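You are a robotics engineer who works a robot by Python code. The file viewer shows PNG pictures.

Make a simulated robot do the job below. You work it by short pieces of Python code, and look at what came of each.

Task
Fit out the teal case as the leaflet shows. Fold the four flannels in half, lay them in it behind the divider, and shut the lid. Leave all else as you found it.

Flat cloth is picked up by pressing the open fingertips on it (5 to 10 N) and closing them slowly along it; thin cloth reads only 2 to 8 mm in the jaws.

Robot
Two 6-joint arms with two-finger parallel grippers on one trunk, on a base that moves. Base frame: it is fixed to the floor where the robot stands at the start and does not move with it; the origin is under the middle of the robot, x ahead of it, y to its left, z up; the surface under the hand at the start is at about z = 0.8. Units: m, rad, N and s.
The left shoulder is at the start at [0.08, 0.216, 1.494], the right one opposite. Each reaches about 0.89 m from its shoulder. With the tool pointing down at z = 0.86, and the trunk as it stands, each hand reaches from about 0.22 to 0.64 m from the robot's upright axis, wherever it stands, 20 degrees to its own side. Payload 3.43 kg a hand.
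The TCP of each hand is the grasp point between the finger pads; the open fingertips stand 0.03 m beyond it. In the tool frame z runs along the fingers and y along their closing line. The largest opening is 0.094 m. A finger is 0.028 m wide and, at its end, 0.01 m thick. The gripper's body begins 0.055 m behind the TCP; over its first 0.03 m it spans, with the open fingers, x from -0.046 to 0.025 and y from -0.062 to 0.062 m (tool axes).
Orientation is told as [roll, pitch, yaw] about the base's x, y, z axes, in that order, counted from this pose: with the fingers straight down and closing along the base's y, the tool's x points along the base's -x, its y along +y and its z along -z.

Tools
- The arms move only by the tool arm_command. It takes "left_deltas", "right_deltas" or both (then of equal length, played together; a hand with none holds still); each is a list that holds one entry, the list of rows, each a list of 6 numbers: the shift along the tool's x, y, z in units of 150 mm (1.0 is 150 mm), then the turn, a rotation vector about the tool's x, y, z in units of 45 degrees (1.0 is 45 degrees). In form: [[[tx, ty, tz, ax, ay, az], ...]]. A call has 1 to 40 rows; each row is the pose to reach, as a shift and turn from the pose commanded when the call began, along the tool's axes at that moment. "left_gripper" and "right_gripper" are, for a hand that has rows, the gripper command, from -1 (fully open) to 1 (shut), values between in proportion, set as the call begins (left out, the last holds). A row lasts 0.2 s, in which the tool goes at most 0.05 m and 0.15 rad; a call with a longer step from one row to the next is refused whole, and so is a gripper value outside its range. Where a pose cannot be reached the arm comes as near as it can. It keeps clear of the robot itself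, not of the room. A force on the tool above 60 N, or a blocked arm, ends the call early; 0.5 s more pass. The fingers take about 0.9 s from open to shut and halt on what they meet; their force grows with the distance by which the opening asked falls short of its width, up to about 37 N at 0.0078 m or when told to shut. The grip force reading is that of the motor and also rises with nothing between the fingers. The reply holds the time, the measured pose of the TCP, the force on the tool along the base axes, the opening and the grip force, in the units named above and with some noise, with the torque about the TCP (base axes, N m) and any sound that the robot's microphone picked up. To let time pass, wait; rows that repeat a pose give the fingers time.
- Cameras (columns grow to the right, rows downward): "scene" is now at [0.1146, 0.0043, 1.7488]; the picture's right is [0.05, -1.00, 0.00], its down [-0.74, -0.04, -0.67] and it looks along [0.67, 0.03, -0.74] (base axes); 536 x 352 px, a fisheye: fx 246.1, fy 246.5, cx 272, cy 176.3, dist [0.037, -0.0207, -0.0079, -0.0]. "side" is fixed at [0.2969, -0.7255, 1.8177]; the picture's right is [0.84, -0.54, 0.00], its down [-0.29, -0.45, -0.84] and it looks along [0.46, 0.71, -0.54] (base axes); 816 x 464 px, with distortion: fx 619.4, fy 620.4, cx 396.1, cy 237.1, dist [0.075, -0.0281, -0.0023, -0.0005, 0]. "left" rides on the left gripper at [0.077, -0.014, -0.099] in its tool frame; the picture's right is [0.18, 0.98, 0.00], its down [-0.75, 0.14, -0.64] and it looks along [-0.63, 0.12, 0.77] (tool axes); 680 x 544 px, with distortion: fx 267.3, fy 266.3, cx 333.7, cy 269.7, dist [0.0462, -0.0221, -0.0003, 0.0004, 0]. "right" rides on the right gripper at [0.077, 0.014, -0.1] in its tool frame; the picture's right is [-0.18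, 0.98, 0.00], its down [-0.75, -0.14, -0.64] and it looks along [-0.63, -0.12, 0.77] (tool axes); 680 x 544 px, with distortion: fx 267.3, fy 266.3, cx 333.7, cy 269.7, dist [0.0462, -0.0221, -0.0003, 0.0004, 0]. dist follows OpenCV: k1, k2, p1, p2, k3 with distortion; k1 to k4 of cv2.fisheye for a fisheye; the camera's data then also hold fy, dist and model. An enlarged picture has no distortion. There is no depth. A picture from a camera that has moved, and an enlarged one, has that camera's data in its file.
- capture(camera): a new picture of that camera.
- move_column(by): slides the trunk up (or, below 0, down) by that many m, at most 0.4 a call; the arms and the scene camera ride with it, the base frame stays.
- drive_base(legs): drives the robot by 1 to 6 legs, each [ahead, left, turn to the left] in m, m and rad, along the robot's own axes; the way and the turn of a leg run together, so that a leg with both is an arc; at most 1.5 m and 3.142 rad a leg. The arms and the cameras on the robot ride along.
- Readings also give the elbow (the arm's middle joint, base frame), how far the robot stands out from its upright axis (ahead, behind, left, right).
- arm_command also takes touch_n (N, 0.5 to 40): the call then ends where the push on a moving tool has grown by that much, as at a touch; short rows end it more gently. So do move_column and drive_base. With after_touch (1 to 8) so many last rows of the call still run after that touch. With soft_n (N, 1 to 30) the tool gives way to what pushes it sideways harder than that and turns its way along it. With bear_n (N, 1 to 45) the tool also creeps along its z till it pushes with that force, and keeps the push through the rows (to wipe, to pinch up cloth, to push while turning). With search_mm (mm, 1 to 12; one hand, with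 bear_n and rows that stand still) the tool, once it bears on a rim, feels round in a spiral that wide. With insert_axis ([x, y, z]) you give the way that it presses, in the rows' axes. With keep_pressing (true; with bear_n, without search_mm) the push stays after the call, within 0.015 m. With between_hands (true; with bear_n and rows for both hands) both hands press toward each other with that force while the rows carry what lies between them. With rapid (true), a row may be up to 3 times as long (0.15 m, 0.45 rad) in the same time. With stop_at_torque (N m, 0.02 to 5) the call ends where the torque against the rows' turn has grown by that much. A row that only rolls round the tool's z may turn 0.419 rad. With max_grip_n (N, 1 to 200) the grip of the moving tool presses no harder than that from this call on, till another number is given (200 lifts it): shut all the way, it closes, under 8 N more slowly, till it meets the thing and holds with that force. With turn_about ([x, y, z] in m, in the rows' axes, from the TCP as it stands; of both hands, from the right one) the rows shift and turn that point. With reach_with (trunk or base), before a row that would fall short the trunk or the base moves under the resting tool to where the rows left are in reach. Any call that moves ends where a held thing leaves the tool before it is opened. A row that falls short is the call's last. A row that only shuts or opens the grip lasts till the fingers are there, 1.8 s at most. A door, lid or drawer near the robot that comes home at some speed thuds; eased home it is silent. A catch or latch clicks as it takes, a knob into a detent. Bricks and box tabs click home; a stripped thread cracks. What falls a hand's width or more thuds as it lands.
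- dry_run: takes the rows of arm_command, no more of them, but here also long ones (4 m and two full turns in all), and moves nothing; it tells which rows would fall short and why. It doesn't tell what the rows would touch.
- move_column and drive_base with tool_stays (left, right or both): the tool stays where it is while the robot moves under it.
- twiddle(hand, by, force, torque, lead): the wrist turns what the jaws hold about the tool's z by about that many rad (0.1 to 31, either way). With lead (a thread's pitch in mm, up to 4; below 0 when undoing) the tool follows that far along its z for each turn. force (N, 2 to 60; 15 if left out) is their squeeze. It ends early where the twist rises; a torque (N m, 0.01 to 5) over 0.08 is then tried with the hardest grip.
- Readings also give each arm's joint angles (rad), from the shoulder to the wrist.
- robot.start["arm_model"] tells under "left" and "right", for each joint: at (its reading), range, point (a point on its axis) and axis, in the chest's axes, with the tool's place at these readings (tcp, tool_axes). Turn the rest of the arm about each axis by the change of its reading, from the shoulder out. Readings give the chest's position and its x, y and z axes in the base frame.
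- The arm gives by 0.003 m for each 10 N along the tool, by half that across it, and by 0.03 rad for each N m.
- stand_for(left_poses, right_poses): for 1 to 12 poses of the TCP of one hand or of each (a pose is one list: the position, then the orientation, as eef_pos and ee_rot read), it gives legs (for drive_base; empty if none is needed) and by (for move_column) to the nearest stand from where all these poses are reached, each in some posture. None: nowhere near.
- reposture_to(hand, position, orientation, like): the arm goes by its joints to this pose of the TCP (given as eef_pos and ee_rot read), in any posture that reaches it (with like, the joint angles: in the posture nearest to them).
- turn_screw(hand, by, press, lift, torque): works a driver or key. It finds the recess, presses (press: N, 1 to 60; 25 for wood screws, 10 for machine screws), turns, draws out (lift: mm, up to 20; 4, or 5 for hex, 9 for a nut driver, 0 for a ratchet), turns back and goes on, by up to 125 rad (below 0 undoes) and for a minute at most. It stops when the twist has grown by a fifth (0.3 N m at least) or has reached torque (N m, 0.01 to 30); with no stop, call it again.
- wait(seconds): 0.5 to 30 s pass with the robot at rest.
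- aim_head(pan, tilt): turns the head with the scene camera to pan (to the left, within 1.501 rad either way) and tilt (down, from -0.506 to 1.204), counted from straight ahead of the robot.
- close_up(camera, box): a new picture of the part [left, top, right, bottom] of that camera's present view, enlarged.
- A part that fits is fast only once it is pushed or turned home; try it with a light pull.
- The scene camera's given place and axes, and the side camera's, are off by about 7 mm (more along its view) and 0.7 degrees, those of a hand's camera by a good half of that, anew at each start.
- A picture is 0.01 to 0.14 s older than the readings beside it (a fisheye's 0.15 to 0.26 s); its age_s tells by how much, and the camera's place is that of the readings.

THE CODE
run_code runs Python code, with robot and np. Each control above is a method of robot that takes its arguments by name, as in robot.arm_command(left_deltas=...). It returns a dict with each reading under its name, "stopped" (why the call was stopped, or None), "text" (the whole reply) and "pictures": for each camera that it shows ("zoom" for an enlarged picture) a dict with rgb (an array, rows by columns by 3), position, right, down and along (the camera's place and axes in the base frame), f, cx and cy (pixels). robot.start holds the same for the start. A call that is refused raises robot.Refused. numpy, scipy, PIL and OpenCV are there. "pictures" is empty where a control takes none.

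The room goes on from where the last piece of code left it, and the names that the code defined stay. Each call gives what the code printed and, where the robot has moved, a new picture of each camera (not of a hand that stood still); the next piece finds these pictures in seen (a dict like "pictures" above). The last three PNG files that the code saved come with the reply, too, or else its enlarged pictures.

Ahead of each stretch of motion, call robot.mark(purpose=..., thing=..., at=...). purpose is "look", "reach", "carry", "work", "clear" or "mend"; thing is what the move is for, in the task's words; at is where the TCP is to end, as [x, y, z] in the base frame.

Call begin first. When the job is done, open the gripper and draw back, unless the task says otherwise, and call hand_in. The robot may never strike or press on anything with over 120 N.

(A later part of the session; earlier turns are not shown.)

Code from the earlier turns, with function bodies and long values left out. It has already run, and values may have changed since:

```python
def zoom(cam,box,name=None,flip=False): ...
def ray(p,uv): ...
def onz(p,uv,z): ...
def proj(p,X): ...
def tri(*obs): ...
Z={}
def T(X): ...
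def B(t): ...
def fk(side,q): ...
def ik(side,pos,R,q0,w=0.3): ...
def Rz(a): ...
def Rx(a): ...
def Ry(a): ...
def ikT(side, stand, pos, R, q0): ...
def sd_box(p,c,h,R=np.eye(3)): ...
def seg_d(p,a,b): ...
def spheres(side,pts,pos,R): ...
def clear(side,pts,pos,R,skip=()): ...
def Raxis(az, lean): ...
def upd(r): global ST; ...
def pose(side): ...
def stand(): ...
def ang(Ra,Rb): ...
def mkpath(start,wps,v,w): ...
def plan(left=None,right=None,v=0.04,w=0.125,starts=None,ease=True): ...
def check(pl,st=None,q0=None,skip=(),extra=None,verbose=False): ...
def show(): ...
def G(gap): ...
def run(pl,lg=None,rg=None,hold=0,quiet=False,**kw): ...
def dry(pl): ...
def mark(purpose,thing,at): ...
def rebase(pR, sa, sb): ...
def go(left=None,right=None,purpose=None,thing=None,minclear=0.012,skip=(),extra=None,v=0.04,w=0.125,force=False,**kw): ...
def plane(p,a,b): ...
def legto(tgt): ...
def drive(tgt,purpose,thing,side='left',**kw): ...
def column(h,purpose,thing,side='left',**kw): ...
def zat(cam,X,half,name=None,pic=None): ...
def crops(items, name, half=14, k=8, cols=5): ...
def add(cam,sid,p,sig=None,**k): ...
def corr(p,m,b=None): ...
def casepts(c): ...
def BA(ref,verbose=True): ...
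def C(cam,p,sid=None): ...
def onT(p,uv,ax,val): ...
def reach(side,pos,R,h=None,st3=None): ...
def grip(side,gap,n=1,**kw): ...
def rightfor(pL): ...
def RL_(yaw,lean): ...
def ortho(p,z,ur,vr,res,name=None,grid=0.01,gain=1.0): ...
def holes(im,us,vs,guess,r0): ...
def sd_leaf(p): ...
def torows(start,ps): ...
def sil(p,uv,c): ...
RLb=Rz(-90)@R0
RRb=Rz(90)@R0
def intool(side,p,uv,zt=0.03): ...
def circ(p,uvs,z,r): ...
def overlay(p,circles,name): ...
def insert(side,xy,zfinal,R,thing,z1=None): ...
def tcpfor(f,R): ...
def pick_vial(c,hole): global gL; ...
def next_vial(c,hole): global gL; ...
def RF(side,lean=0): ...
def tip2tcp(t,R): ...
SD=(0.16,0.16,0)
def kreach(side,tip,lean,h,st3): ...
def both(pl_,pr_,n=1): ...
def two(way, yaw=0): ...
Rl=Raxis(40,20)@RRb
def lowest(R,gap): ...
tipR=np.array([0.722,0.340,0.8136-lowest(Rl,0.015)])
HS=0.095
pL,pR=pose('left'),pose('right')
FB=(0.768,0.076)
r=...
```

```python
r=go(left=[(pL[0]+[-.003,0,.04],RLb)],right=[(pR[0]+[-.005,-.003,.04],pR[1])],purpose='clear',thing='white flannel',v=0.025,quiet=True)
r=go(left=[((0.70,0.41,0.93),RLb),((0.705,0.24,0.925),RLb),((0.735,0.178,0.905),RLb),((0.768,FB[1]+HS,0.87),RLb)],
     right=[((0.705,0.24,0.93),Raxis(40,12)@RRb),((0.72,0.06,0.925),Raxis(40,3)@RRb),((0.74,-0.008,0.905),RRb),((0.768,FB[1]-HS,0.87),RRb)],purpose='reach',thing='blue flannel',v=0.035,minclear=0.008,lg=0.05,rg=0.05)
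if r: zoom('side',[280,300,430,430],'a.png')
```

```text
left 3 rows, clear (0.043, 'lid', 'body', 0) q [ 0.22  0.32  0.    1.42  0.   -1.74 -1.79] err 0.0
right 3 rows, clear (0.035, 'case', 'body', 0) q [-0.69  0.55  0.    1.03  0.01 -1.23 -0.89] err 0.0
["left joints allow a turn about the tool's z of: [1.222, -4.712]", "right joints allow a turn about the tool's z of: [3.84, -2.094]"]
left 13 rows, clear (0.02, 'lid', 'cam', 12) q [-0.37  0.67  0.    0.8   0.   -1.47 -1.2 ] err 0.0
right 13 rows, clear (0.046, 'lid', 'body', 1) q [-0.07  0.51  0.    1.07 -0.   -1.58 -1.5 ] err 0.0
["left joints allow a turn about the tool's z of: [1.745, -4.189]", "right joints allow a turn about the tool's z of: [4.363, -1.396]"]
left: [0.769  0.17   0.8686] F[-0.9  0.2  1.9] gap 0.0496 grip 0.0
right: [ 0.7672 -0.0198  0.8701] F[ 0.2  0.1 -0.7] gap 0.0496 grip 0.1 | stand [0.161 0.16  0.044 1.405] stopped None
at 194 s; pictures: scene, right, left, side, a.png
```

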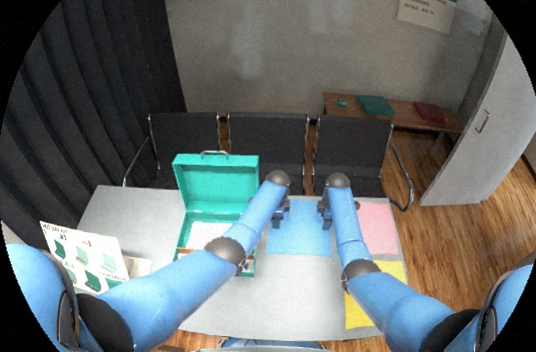

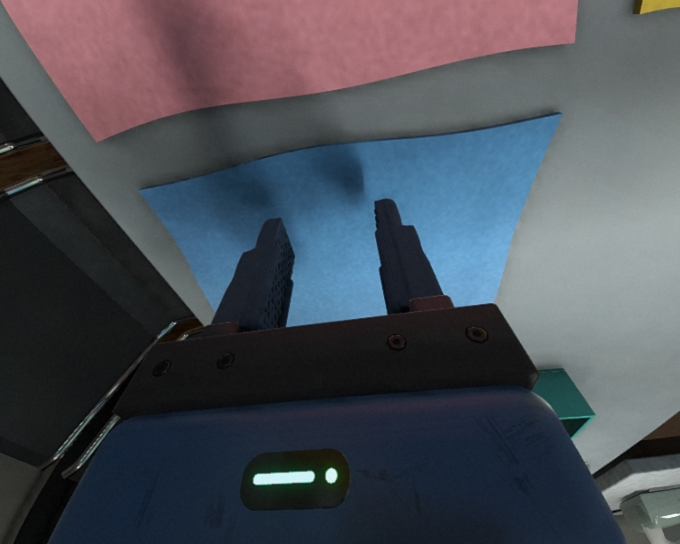

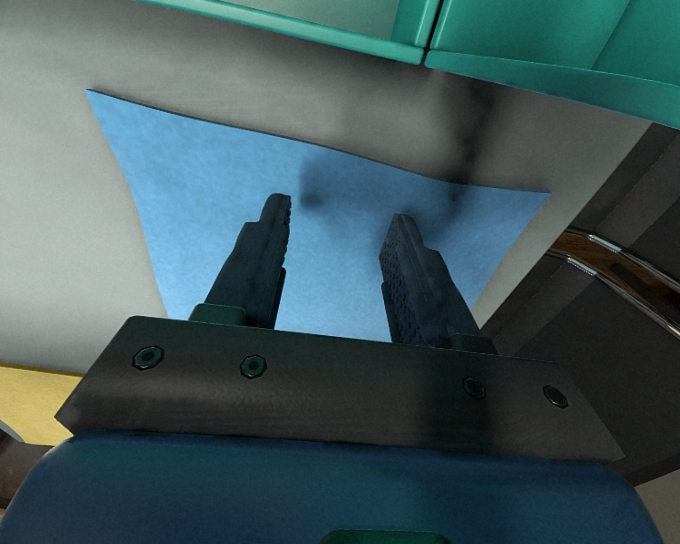

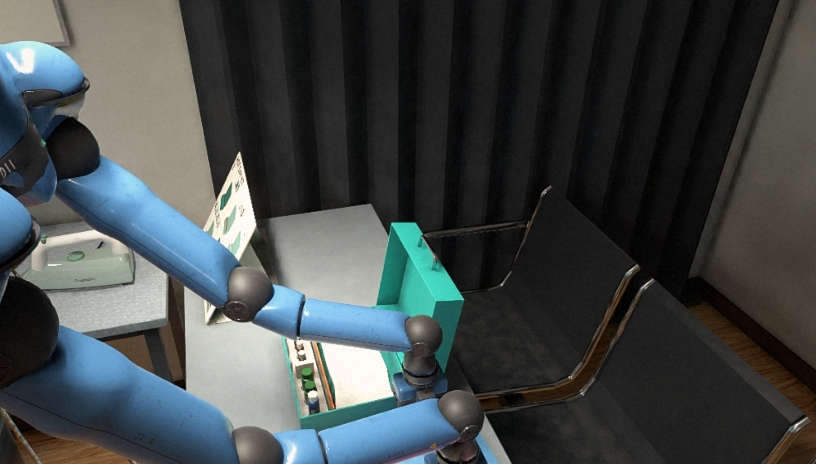

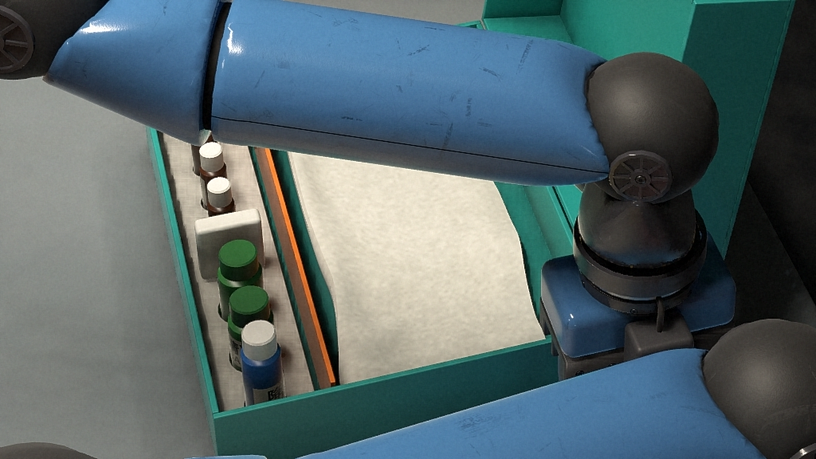

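```python
def midline(lN,lF,rN,rF):
    pl_,pr_=C('left',seen['left']),C('right',seen['right'])
    cs=np.array([onT(pl_,lN,2,.805),onT(pl_,lF,2,.805),onT(pr_,rN,2,.805),onT(pr_,rF,2,.805)]);print(cs,cs.mean(0))
    return cs[:2,0].mean()+.002,cs[2:,0].mean()+.002,cs[:,1].mean()
def pinch(uL,uR,vc,thing):
    r=go(left=[((uL,vc+HS,0.836),RLb)],right=[((uR,vc-HS,0.836),RRb)],purpose='reach',thing=thing,v=0.015,quiet=True)
    if not r: return False
    mark('work',thing,pose('left')[0])
    run(both(pose('left'),pose('right'),6),bear_n=7.5,keep_pressing=True)
    run(both(pose('left'),pose('right'),7),bear_n=7.5,lg=0.0,rg=0.0,max_grip_n=25)
    return True
uL,uR,vc=midline((86,90),(551,194),(561,114),(139,189));print(uL,uR,vc)
pinch(uL,uR,vc,'blue flannel')
```

```text
[[ 0.6396  0.2022  0.805 ]
 [ 0.8923  0.1955  0.805 ]
 [ 0.6367 -0.0451  0.805 ]
 [ 0.8877 -0.0515  0.805 ]] [0.7641 0.0753 0.805 ]
0.767959425085063 0.7642262161309197 0.07527804465190154
left 4 rows, clear (0.015, 'lid', 'cam', 2) q [-0.37  0.73  0.    0.58  0.   -1.31 -1.2 ] err 0.0
right 4 rows, clear (0.089, 'table', 'body', 3) q [-0.07  0.52  0.    0.95 -0.   -1.47 -1.5 ] err 0.0
["left joints allow a turn about the tool's z of: [1.745, -4.189]", "right joints allow a turn about the tool's z of: [4.363, -1.396]"]
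["left joints allow a turn about the tool's z of: [1.745, -4.189]", "right joints allow a turn about the tool's z of: [4.363, -1.396]"]
left: [0.7674 0.1707 0.8341] F[-1.9  0.9  8. ] gap 0.0496 grip 0.1
right: [ 0.7642 -0.0194  0.8337] F[-1.8 -0.5  7. ] gap 0.0499 grip 0.1 | stand [0.159 0.16  0.05  1.406] stopped None
["left joints allow a turn about the tool's z of: [1.745, -4.189]", "right joints allow a turn about the tool's z of: [4.363, -1.396]"]
left: [0.7678 0.1704 0.8339] F[-1.6  0.5  8. ] gap 0.0048 grip 21.6
right: [ 0.7644 -0.0188  0.8337] F[ 0.4 -1.4  7. ] gap 0.0051 grip 22.9 | stand [0.159 0.16  0.044 1.405] stopped None
at 201 s; pictures: scene, right, left, side
```

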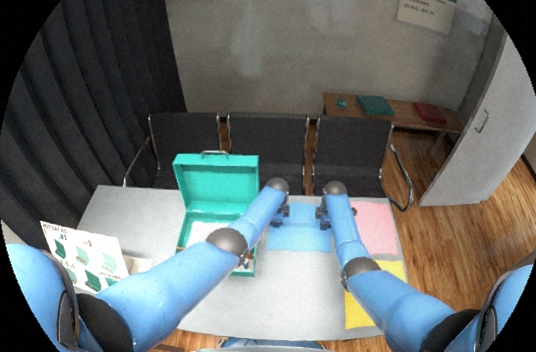

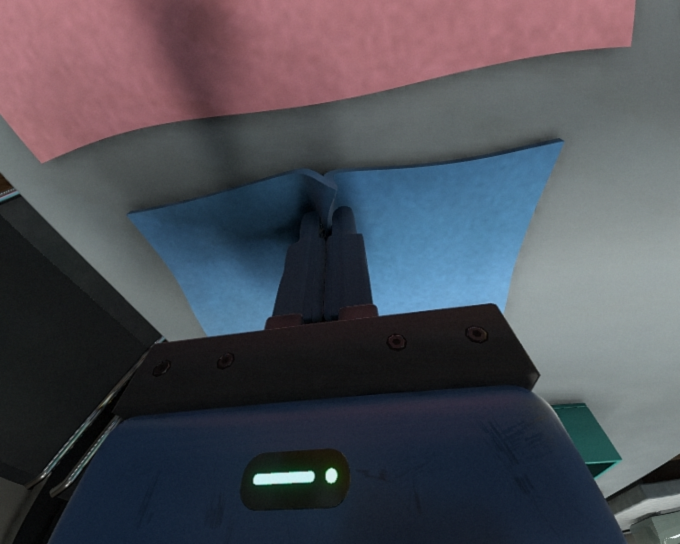

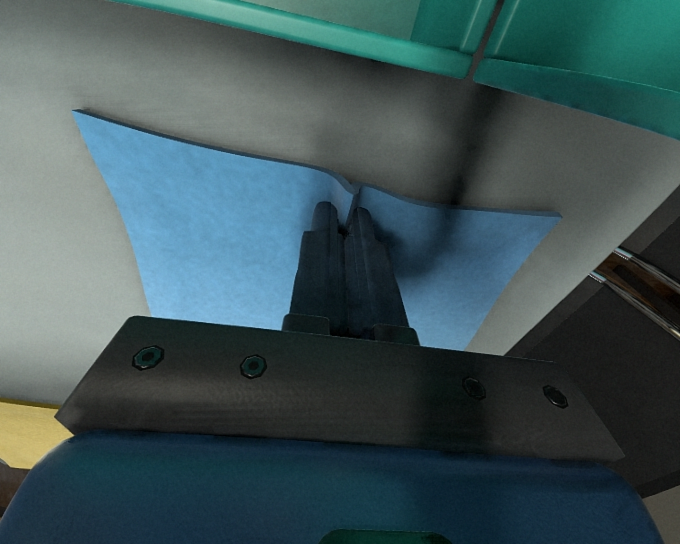

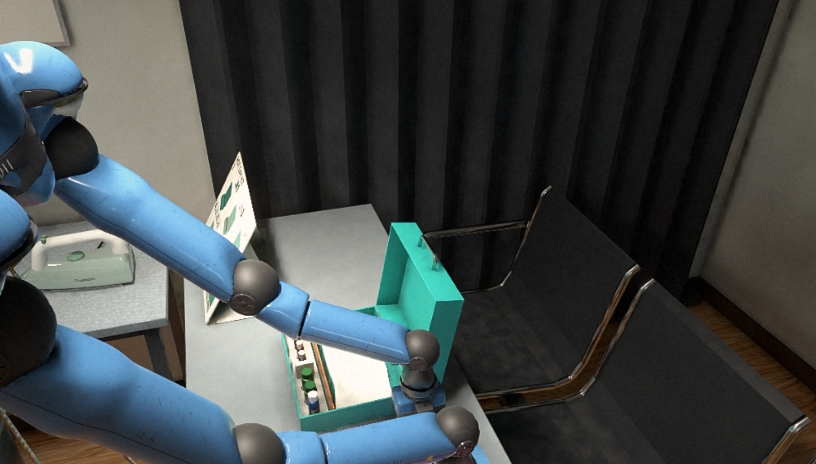

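```python
w=two([(0.765,0.0755,0.85,1),(0.755,0.0755,0.925,10),(0.738,0.10,0.98,18),(0.738,0.27,0.99,22),(0.782,0.389,0.977,30)])
r=go(**w,purpose='carry',thing='blue flannel',v=0.027,w=0.08,minclear=0.008)
if r: Z['t']=zoom('side',[350,310,440,410],'a.png')
```

```text
left 19 rows, clear (0.019, 'lid', 'cam', 0) q [ 0.25  0.29  0.    1.75  0.12 -1.53 -1.79] err 0.0
right 19 rows, clear (0.027, 'lid', 'body', 18) q [-0.69  0.6   0.    1.25 -0.33 -1.44 -0.91] err 0.0
["left joints allow a turn about the tool's z of: [1.222, -4.712]", "right joints allow a turn about the tool's z of: [3.84, -2.094]"]
left: [0.7688 0.4845 1.0003] F[-0.1 -0.8  0.5] gap 0.0048 grip 20.8
right: [0.7659 0.2938 0.9988] F[-0.4  0.2 -0.4] gap 0.0048 grip 22.0 | stand [0.161 0.16  0.05  1.405] stopped None
at 205 s; pictures: scene, right, left, side, a.png
```

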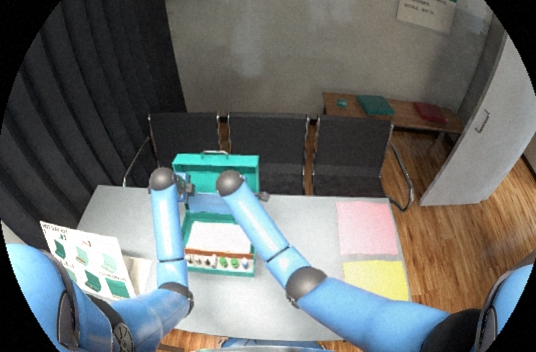

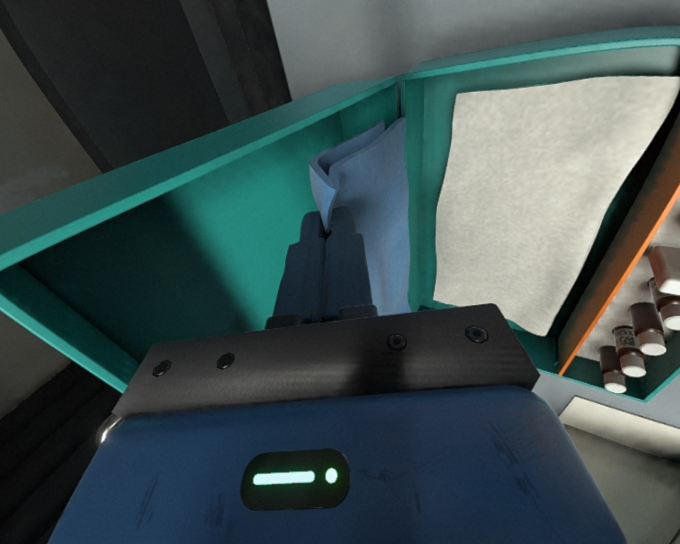

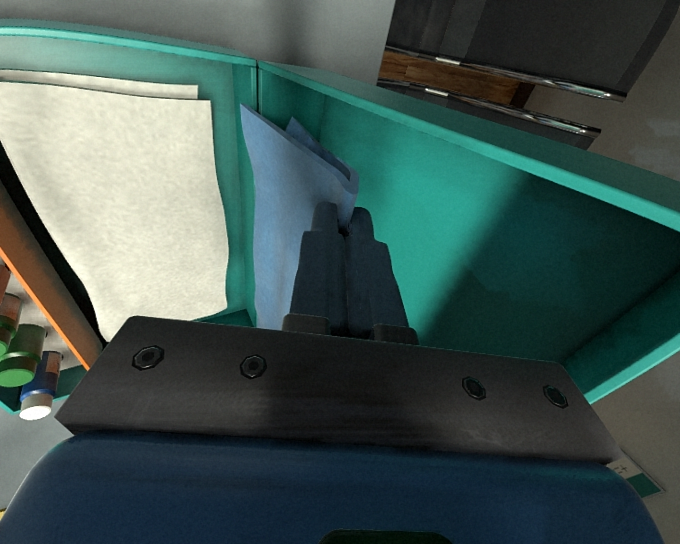

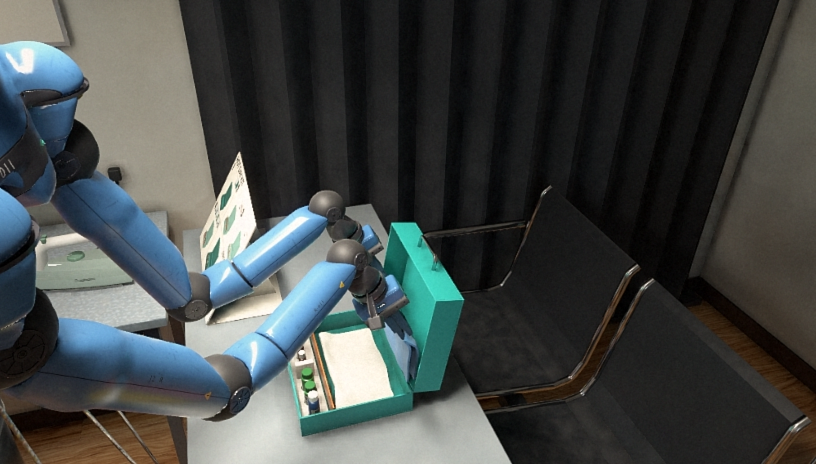

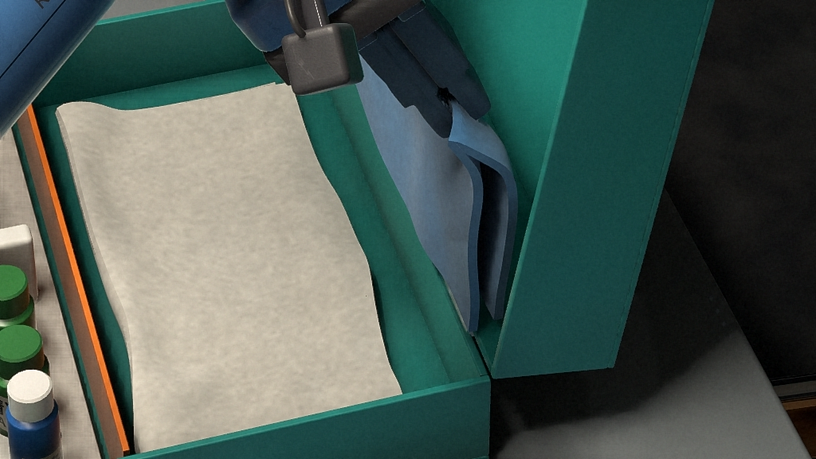

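```python
pl_,pr_=C('left',seen['left']),C('right',seen['right'])
print('white corners',onT(pl_,(211,100),2,.817),onT(pl_,(198,85),2,.811),onT(pr_,(455,94),2,.817),onT(pr_,(678,76),2,.822),onT(pr_,(546,335),2,.822))
LAY=[(0.786,0.389,0.957,31),(0.755,0.389,0.935,29),(0.70,0.389,0.895,27),(0.672,0.389,0.864,25),(0.662,0.389,0.846,25)]
r=go(**two(LAY),purpose='carry',thing='blue flannel',v=0.016,w=0.07,minclear=0.008)
if r: zoom('side',[280,300,430,430],'a.png')
```

```text
white corners [0.7553 0.5053 0.817 ] [0.7484 0.513  0.811 ] [0.7495 0.2643 0.817 ] [0.6275 0.2647 0.822 ] [0.6294 0.5137 0.822 ]
left 13 rows, clear (0.027, 'lid', 'body', 0) q [ 0.32 -0.04  0.    1.78  0.14 -1.33 -1.9 ] err 0.0
right 13 rows, clear (0.017, 'bottles', 'body', 12) q [-0.83  0.34  0.    1.29 -0.33 -1.34 -0.72] err 0.0
["left joints allow a turn about the tool's z of: [1.047, -4.887]", "right joints allow a turn about the tool's z of: [3.665, -2.269]"]
left: [0.6487 0.4836 0.8737] F[0.8 0.1 2.3] gap 0.0048 grip 21.2
right: [0.65   0.2937 0.8733] F[1.3 0.8 0.2] gap 0.0048 grip 21.2 | stand [0.161 0.16  0.05  1.405] stopped None
at 209 s; pictures: scene, right, left, side, a.png
```

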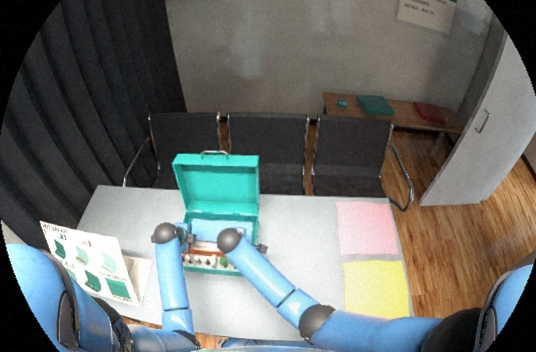

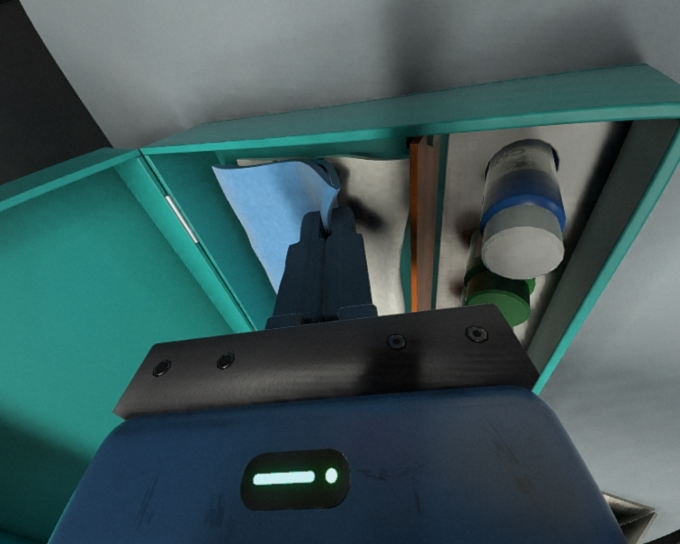

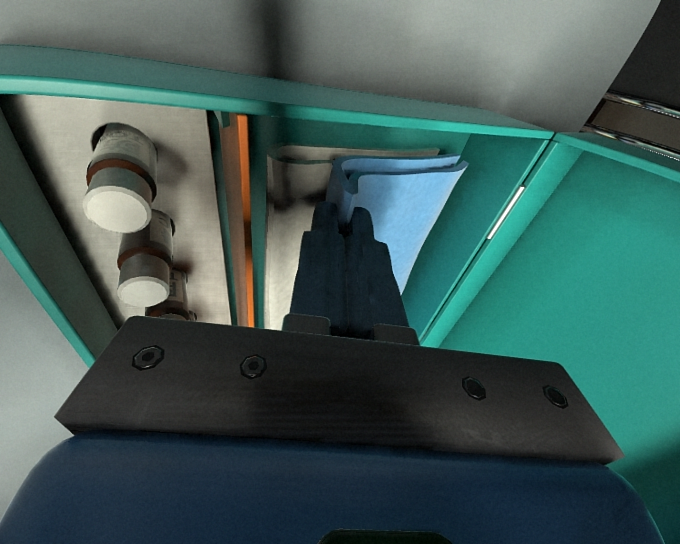

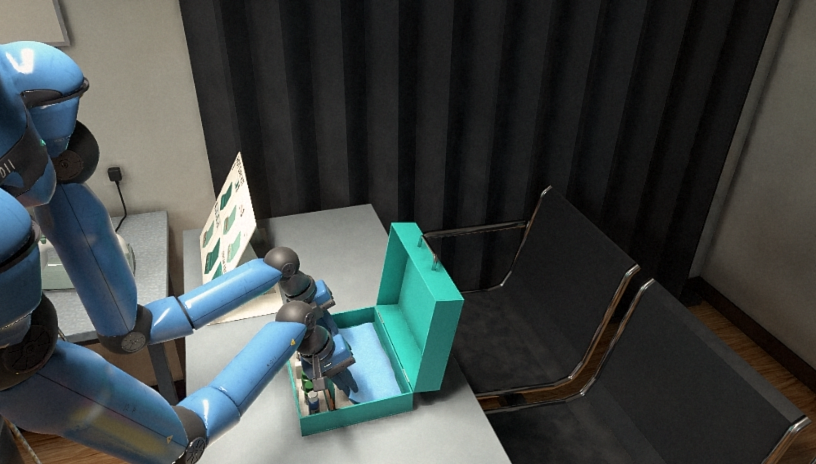

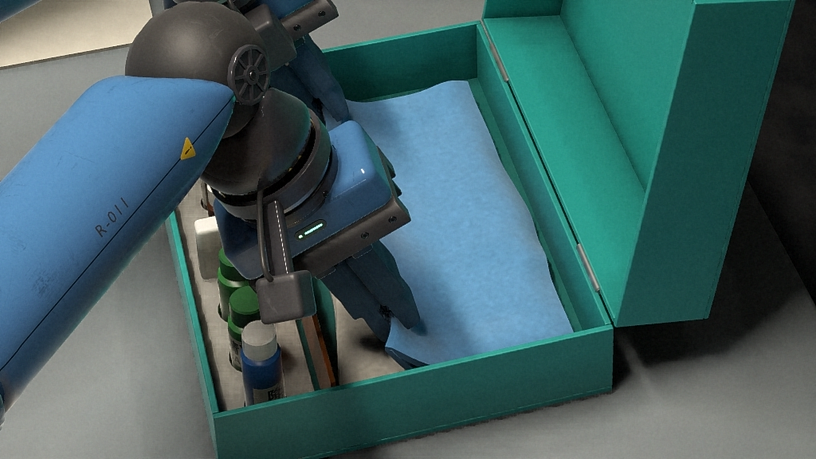

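```python
mark('clear','blue flannel',pose('left')[0])
run(both(pose('left'),pose('right'),2),lg=0.022,rg=0.022,quiet=True)
r=go(**two([(0.648,0.389,0.876,24),(0.635,0.385,0.92,14)]),purpose='clear',thing='blue flannel',v=0.02,w=0.07,minclear=0.008)
if r: zoom('side',[280,300,430,430],'a.png')
```

```text
["left joints allow a turn about the tool's z of: [1.047, -4.887]", "right joints allow a turn about the tool's z of: [3.665, -2.269]"]
left 6 rows, clear (0.037, 'bottles', 'body', 0) q [ 0.3   0.04  0.    1.98  0.07 -1.78 -1.85] err 0.0
right 6 rows, clear (0.026, 'bottles', 'body', 0) q [-0.8   0.38  0.    1.51 -0.18 -1.72 -0.81] err 0.0
["left joints allow a turn about the tool's z of: [1.047, -4.712]", "right joints allow a turn about the tool's z of: [3.665, -2.094]"]
left: [0.6277 0.4804 0.9492] F[-0.9  0.1  0.9] gap 0.0218 grip 0.0
right: [0.6278 0.2908 0.9496] F[0.4 0.6 0.1] gap 0.0218 grip 0.1 | stand [0.161 0.16  0.05  1.405] stopped None
at 212 s; pictures: scene, right, left, side, a.png
```

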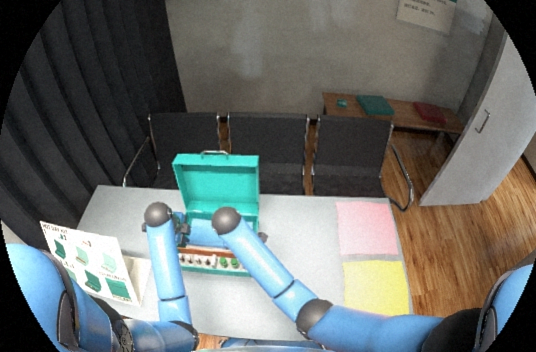

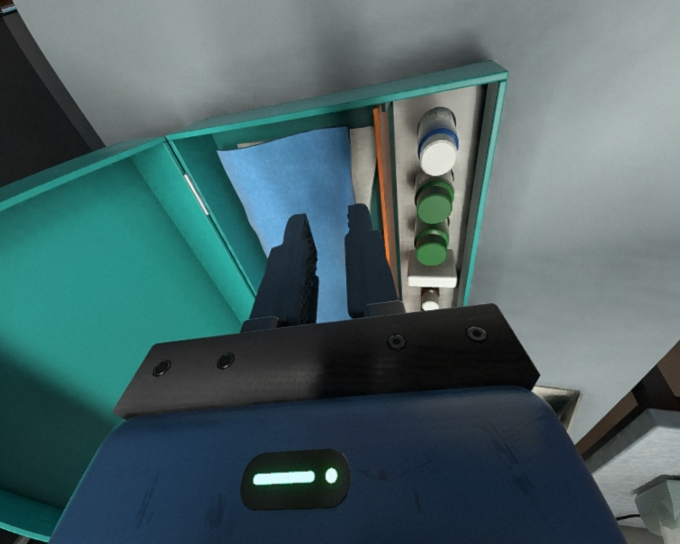

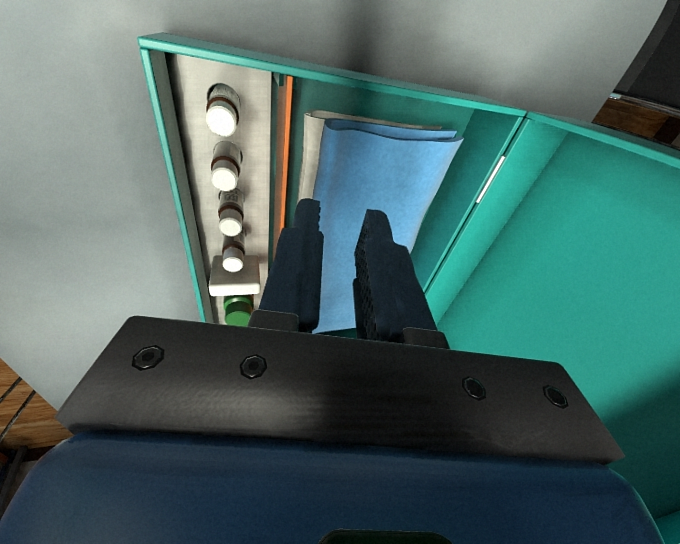

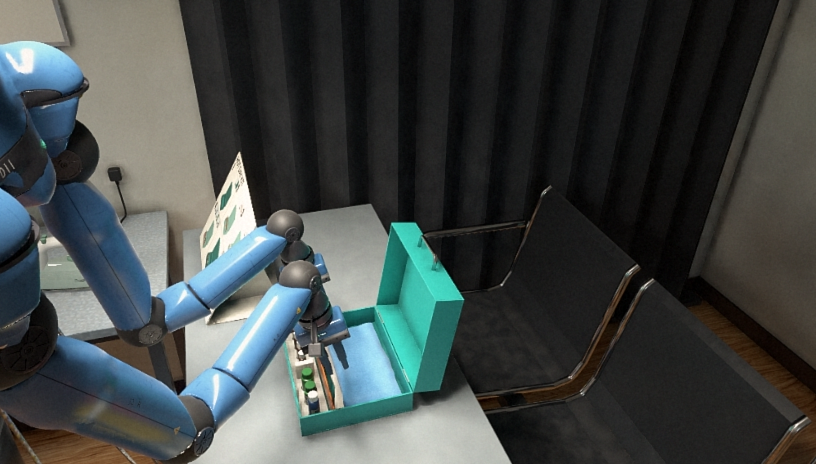

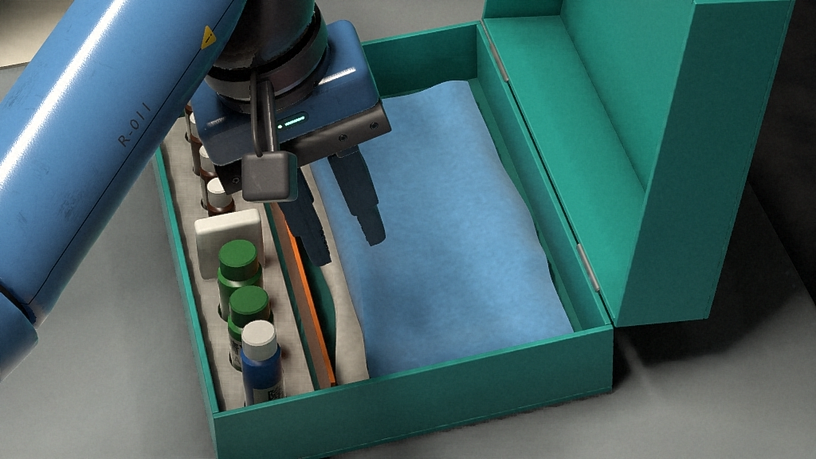

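```python
SE=(0.16,0.09,-15);FY=(0.487,-0.204);FP=(0.768,-0.203)
for n,h,u,vc in (('yellow',1.405,*FY),('pink',1.31,*FP),('pink',1.33,*FP)):
    print(n,h,kreach('left',(u,vc+HS,.803),0,h,SE),kreach('right',(u,vc-HS,.803),0,h,SE),reach('left',(u,vc+HS,.833),RLb,h,SE)[0])
def hover_via(F,z,thing,stn):
    st=stand();s2=stn+(st[3],)
    hl=rebase(((F[0],F[1]+HS,z),RLb),s2,st);hr=rebase(((F[0],F[1]-HS,z),RRb),s2,st);print(hl[0],hr[0])
    pL,pR=pose('left'),pose('right')
    ml=(np.array([.5*(pL[0][0]+hl[0][0]),0.19,max(z,0.935)]),Rz(8)@RF('left',7));mr=(np.array([.5*(pR[0][0]+hr[0][0]),0.0,max(z,0.935)]),Rz(8)@RF('right',7))
    return go(left=[ml,hl],right=[mr,hr],purpose='reach',thing=thing,lg=0.05,rg=0.05)
r=hover_via(FY,0.875,'yellow flannel',SE)
if r: drive(SE,'reach','yellow flannel')
```

```text
yellow 1.405 (np.float64(0.0), [-0.84, 0.22, 1.41, -1.62], (0.086, 'table', 'body')) (np.float64(0.0), [0.22, -0.03, 1.71, -1.68], (0.086, 'table', 'body')) SHORT (row 1: the arm would meet the other arm; short by 0.338 m and 0.262 r
pink 1.31 (np.float64(0.0), [-0.42, 0.86, 0.63, -1.49], (0.086, 'table', 'body')) (np.float64(0.0), [0.0, 0.83, 0.68, -1.51], (0.086, 'table', 'body')) SHORT (row 1: the arm would meet the other arm; short by 0.272 m and 0.244 r
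pink 1.33 (np.float64(0.0), [-0.42, 0.9, 0.48, -1.38], (0.086, 'table', 'body')) (np.float64(0.0), [0.0, 0.86, 0.55, -1.42], (0.086, 'table', 'body')) SHORT (row 1: the arm would meet the other arm; short by 0.273 m and 0.244 r
[0.5285 0.0526 0.875 ] [ 0.5779 -0.1309  0.875 ]
left 13 rows, clear (0.087, 'leaf', 'cam', 0) q [-0.84  0.22  0.    1.54  0.   -1.75 -0.47] err 0.0
right 13 rows, clear (0.11, 'bottles', 'body', 1) q [ 0.22 -0.03  0.    1.83 -0.   -1.81 -2.05] err 0.0
["left joints allow a turn about the tool's z of: [2.443, -3.316]", "right joints allow a turn about the tool's z of: [5.061, -0.873]"]
left: [0.5291 0.0521 0.875 ] F[-0.   1.5  1.6] gap 0.0496 grip 0.0
right: [ 0.576  -0.131   0.8745] F[0.7 0.5 0.6] gap 0.0496 grip 0.0 | stand [0.161 0.16  0.05  1.405] stopped None
left: [ 0.4875 -0.1099  0.8755] F[1.1 0.8 1.5] gap 0.0496 grip 0.0
right: [ 0.4854 -0.2991  0.8746] F[ 0.4 -0.6 -0.3] gap 0.0496 grip 0.0 | stand [  0.16    0.09  -15.077   1.405] stopped None
at 217 s; pictures: scene, right, left, side
```

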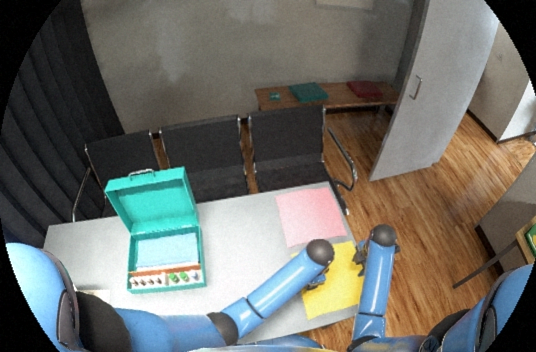

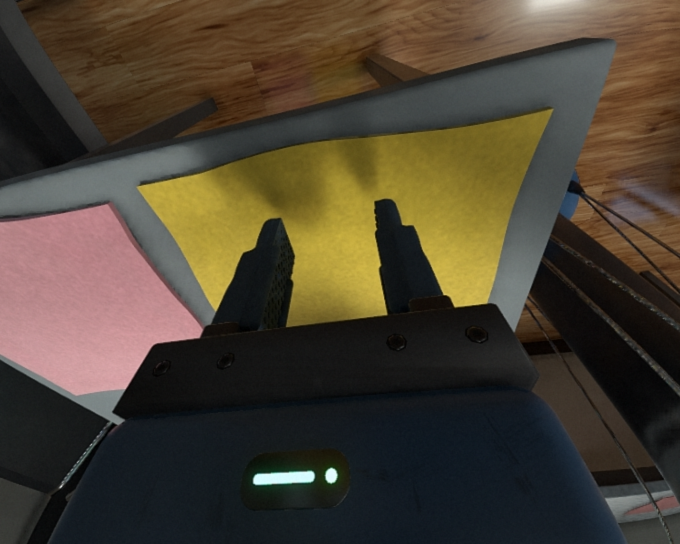

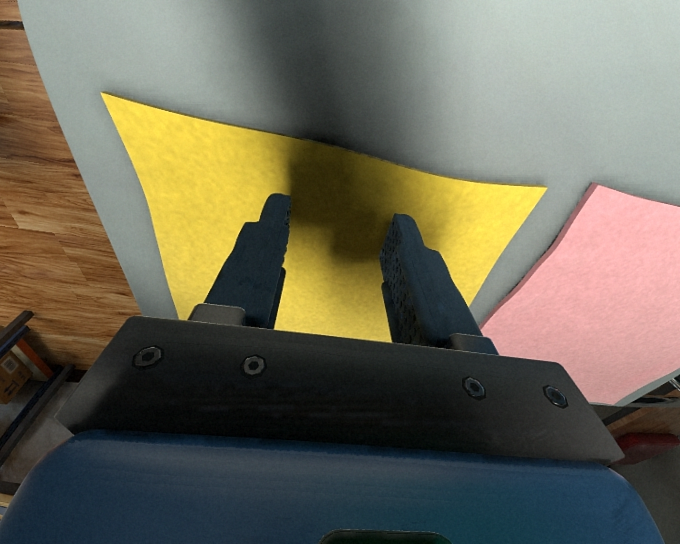

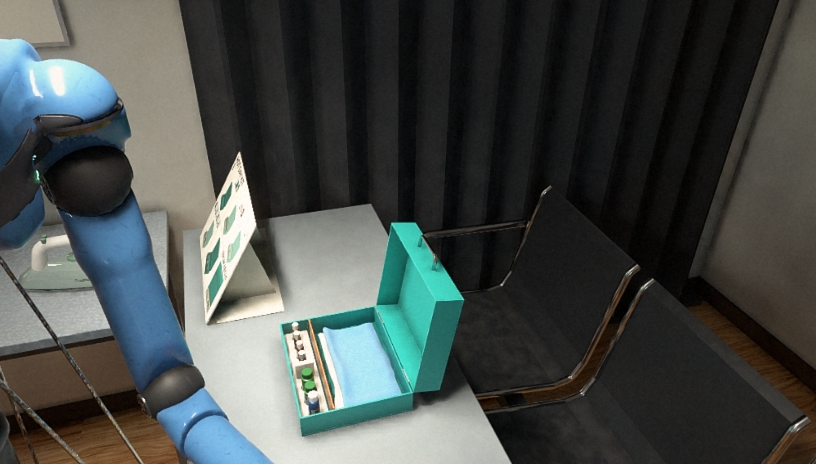

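```python
Z['t']=zoom('side',[290,305,420,425],'a.png');Z['t2']=zoom('scene',[120,220,215,300],'b.png')
uL,uR,vc=midline((100,92),(547,187),(553,109),(137,186));print(uL,uR,vc)
pinch(uL,uR,vc,'yellow flannel')
```

```text
[[ 0.3605 -0.0785  0.805 ]
 [ 0.612  -0.0839  0.805 ]
 [ 0.3572 -0.3255  0.805 ]
 [ 0.6098 -0.3322  0.805 ]] [ 0.4849 -0.205   0.805 ]
0.4882435697494646 0.48547446346500217 -0.20504933939082337
left 4 rows, clear (0.089, 'table', 'body', 3) q [-0.84  0.22  0.    1.41  0.   -1.63 -0.47] err 0.0
right 4 rows, clear (0.089, 'table', 'body', 3) q [ 0.22 -0.03  0.    1.72 -0.   -1.68 -2.06] err 0.0
["left joints allow a turn about the tool's z of: [2.443, -3.316]", "right joints allow a turn about the tool's z of: [5.061, -0.873]"]
["left joints allow a turn about the tool's z of: [2.443, -3.316]", "right joints allow a turn about the tool's z of: [5.061, -0.873]"]
left: [ 0.4878 -0.1093  0.8339] F[0.3 1.4 8.1] gap 0.0496 grip 0.1
right: [ 0.4847 -0.2993  0.8338] F[ 0.  -1.1  6.8] gap 0.0496 grip 0.0 | stand [  0.159   0.092 -15.064   1.406] stopped None
["left joints allow a turn about the tool's z of: [2.443, -3.316]", "right joints allow a turn about the tool's z of: [5.061, -0.873]"]
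left: [ 0.4883 -0.1094  0.8338] F[-1.6 -0.2  7.3] gap 0.0048 grip 23.8
right: [ 0.4853 -0.2992  0.8337] F[1.6 0.7 6.9] gap 0.0048 grip 22.4 | stand [  0.16    0.091 -15.064   1.405] stopped None
at 224 s; pictures: scene, right, left, side, a.png, b.png
```

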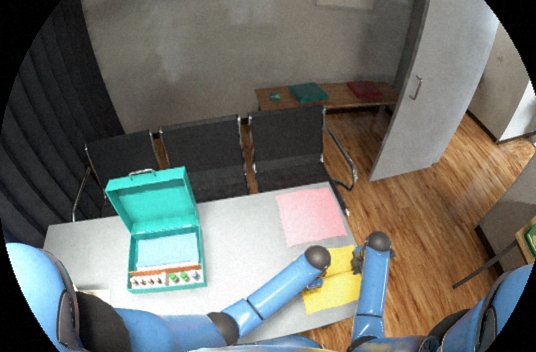

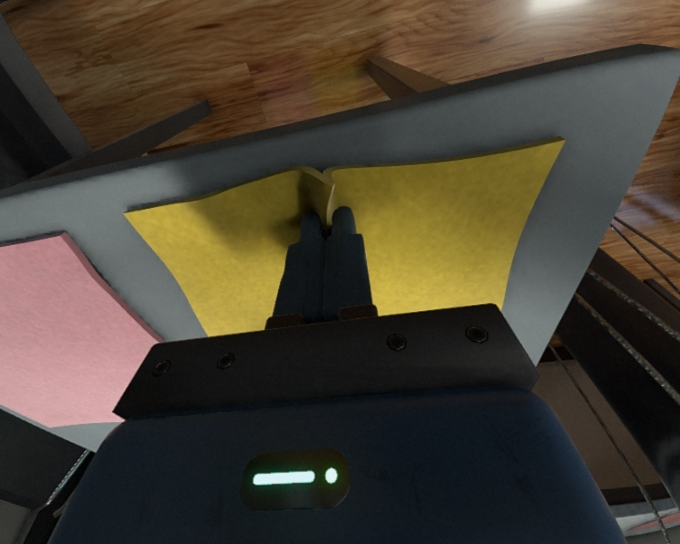

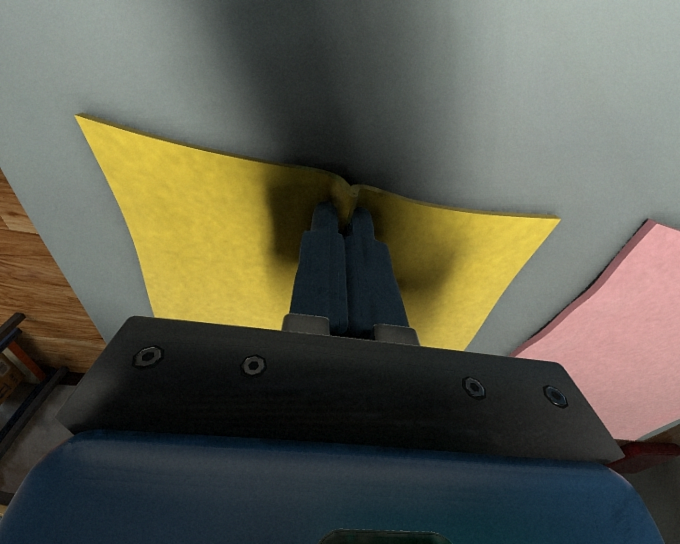

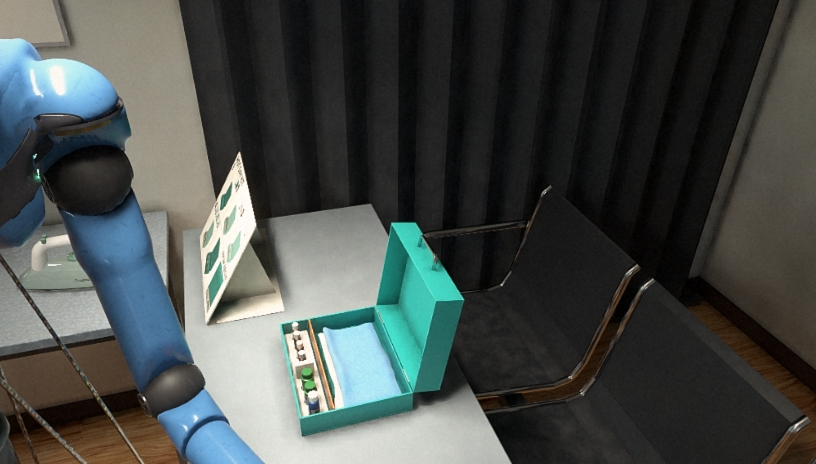

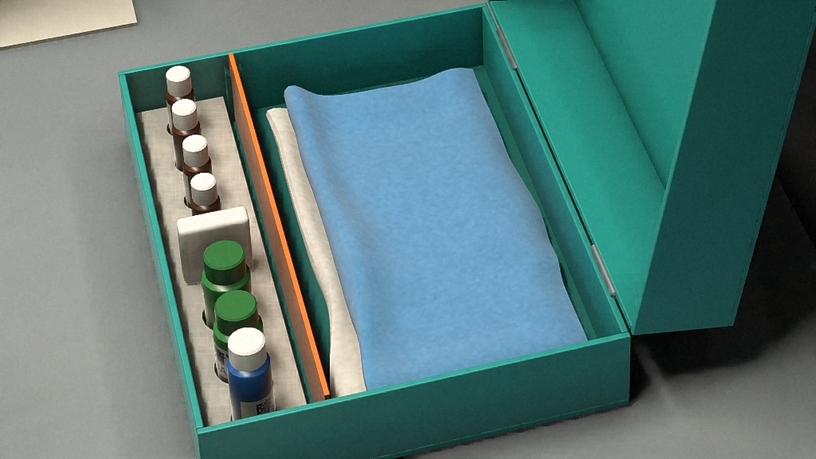

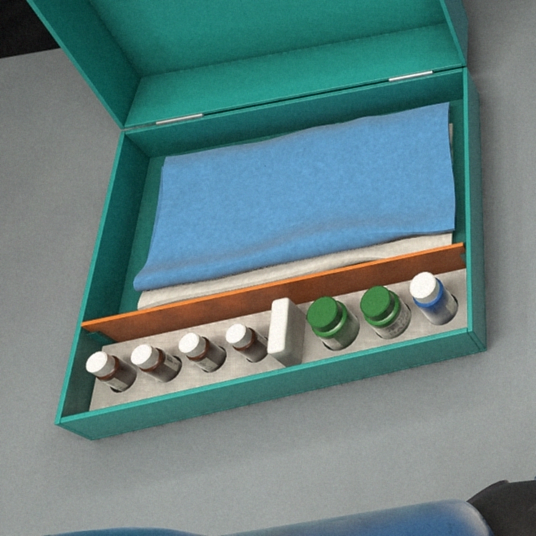

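```python
a,b=C('side',Z['t']),C('scene',Z['t2'])
for x,y in (((472,68),(165,156)),((288,88),(134,282))): print(T(tri((a,x),(b,y))[0]))
def two_at(u,vc,z,lean,frm,to):
    w=two([(u,vc,z,lean)]);return {k:rebase(x[0],frm,to) for k,x in w.items()}
st=stand();e=two_at(0.65,0.08,0.975,18,SD+(st[3],),st)
w=two([(0.488,-0.205,0.85,1),(0.505,-0.20,0.92,9)])
r=go(left=w['left']+[e['left']],right=w['right']+[e['right']],purpose='work',thing='yellow flannel',v=0.027,w=0.08)
if r:
    drive(SD,'carry','yellow flannel')
    r=go(**two([(0.725,0.26,0.99,22),(0.782,0.389,0.977,30)]),purpose='carry',thing='yellow flannel',v=0.027,w=0.08,minclear=0.008)
    if r: Z['t']=zoom('side',[350,310,440,410],'a.png')
```

```text
[0.7618 0.5111 0.826 ]
[0.6439 0.5072 0.8413]
left 12 rows, clear (0.101, 'table', 'body', 0) q [-0.54  0.19  0.    1.95 -0.17 -1.87 -1.11] err 0.0
right 12 rows, clear (0.099, 'table', 'body', 0) q [-0.12  0.06  0.    2.12 -0.04 -1.87 -1.47] err 0.0
["left joints allow a turn about the tool's z of: [1.745, -4.014]", "right joints allow a turn about the tool's z of: [4.363, -1.396]"]
left: [ 0.6272 -0.0193  1.0006] F[ 0.3 -0.4  2. ] gap 0.0048 grip 23.8
right: [ 0.5781 -0.2009  0.9995] F[ 0.1  0.4 -0.3] gap 0.0048 grip 22.7 | stand [  0.161   0.091 -15.064   1.405] stopped None
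left: [0.6383 0.1741 1.0007] F[0.1 0.8 1. ] gap 0.0048 grip 23.5
right: [ 0.6378 -0.0141  0.9996] F[ 0.2 -0.  -0.1] gap 0.0048 grip 22.7 | stand [ 0.159  0.16  -0.111  1.405] stopped None
left 14 rows, clear (0.027, 'lid', 'body', 13) q [ 0.25  0.29  0.    1.75  0.12 -1.53 -1.79] err 0.0
right 14 rows, clear (0.027, 'lid', 'body', 13) q [-0.69  0.6   0.    1.25 -0.33 -1.44 -0.91] err 0.0
["left joints allow a turn about the tool's z of: [1.222, -4.712]", "right joints allow a turn about the tool's z of: [3.84, -2.094]"]
left: [0.7672 0.4837 1.0029] F[-0.3 -1.4  1.5] gap 0.0048 grip 23.6
right: [0.7675 0.2932 1.0033] F[-0.5  1.  -0.4] gap 0.0048 grip 22.7 | stand [ 0.16   0.16  -0.122  1.405] stopped None
at 232 s; pictures: scene, right, left, side, a.png
```

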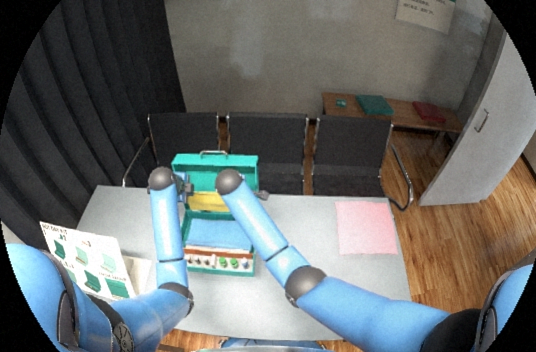

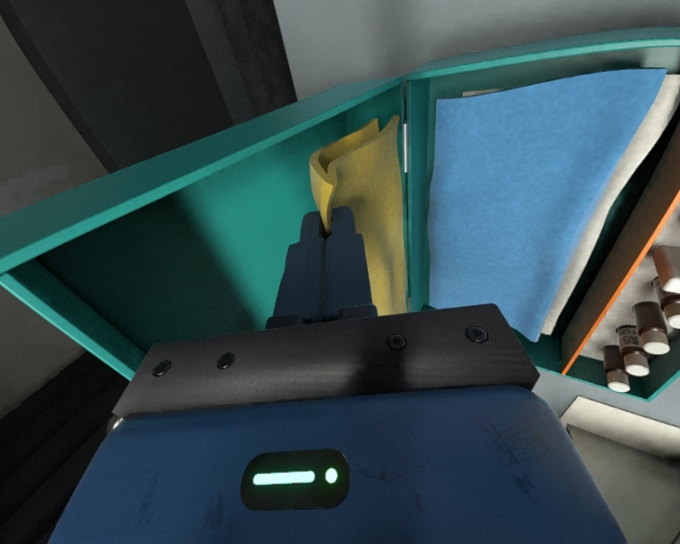

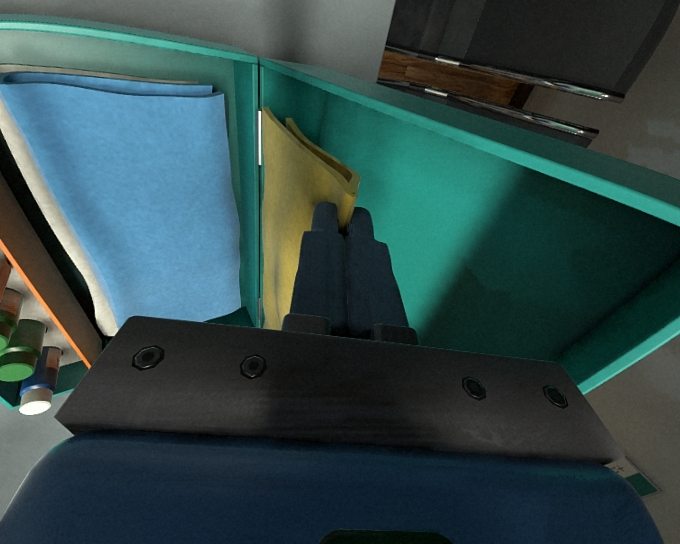

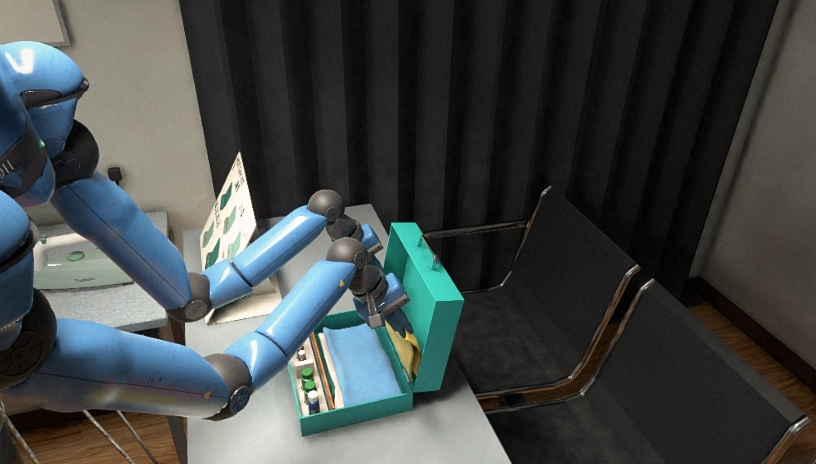

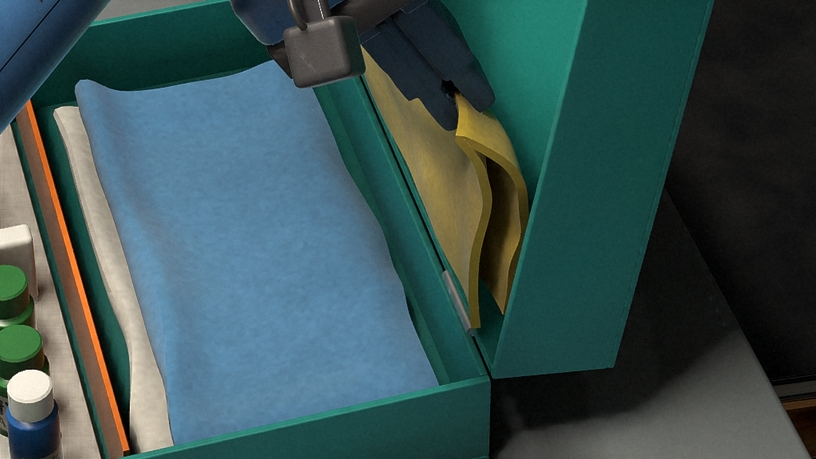

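```python
LAY=[(0.786,0.389,0.957,31),(0.755,0.389,0.937,30),(0.70,0.389,0.902,29),(0.669,0.389,0.874,29),(0.658,0.389,0.858,29)]
r=go(**two(LAY),purpose='carry',thing='yellow flannel',v=0.016,w=0.07,minclear=0.008)
if r: zoom('side',[280,300,430,430],'a.png')
```

```text
left 13 rows, clear (0.026, 'lid', 'body', 0) q [ 0.35 -0.09  0.    1.85  0.17 -1.28 -1.92] err 0.0
right 13 rows, clear (0.023, 'bottles', 'body', 12) q [-0.86  0.31  0.    1.36 -0.39 -1.33 -0.69] err 0.0
["left joints allow a turn about the tool's z of: [1.047, -4.887]", "right joints allow a turn about the tool's z of: [3.665, -2.269]"]
left: [0.6441 0.4836 0.8838] F[-0.5 -0.2  1.4] gap 0.0048 grip 22.8
right: [0.6439 0.2952 0.8835] F[ 0.3 -0.3 -0.3] gap 0.0048 grip 22.8 | stand [ 0.16   0.159 -0.122  1.405] stopped None
at 237 s; pictures: scene, right, left, side, a.png
```

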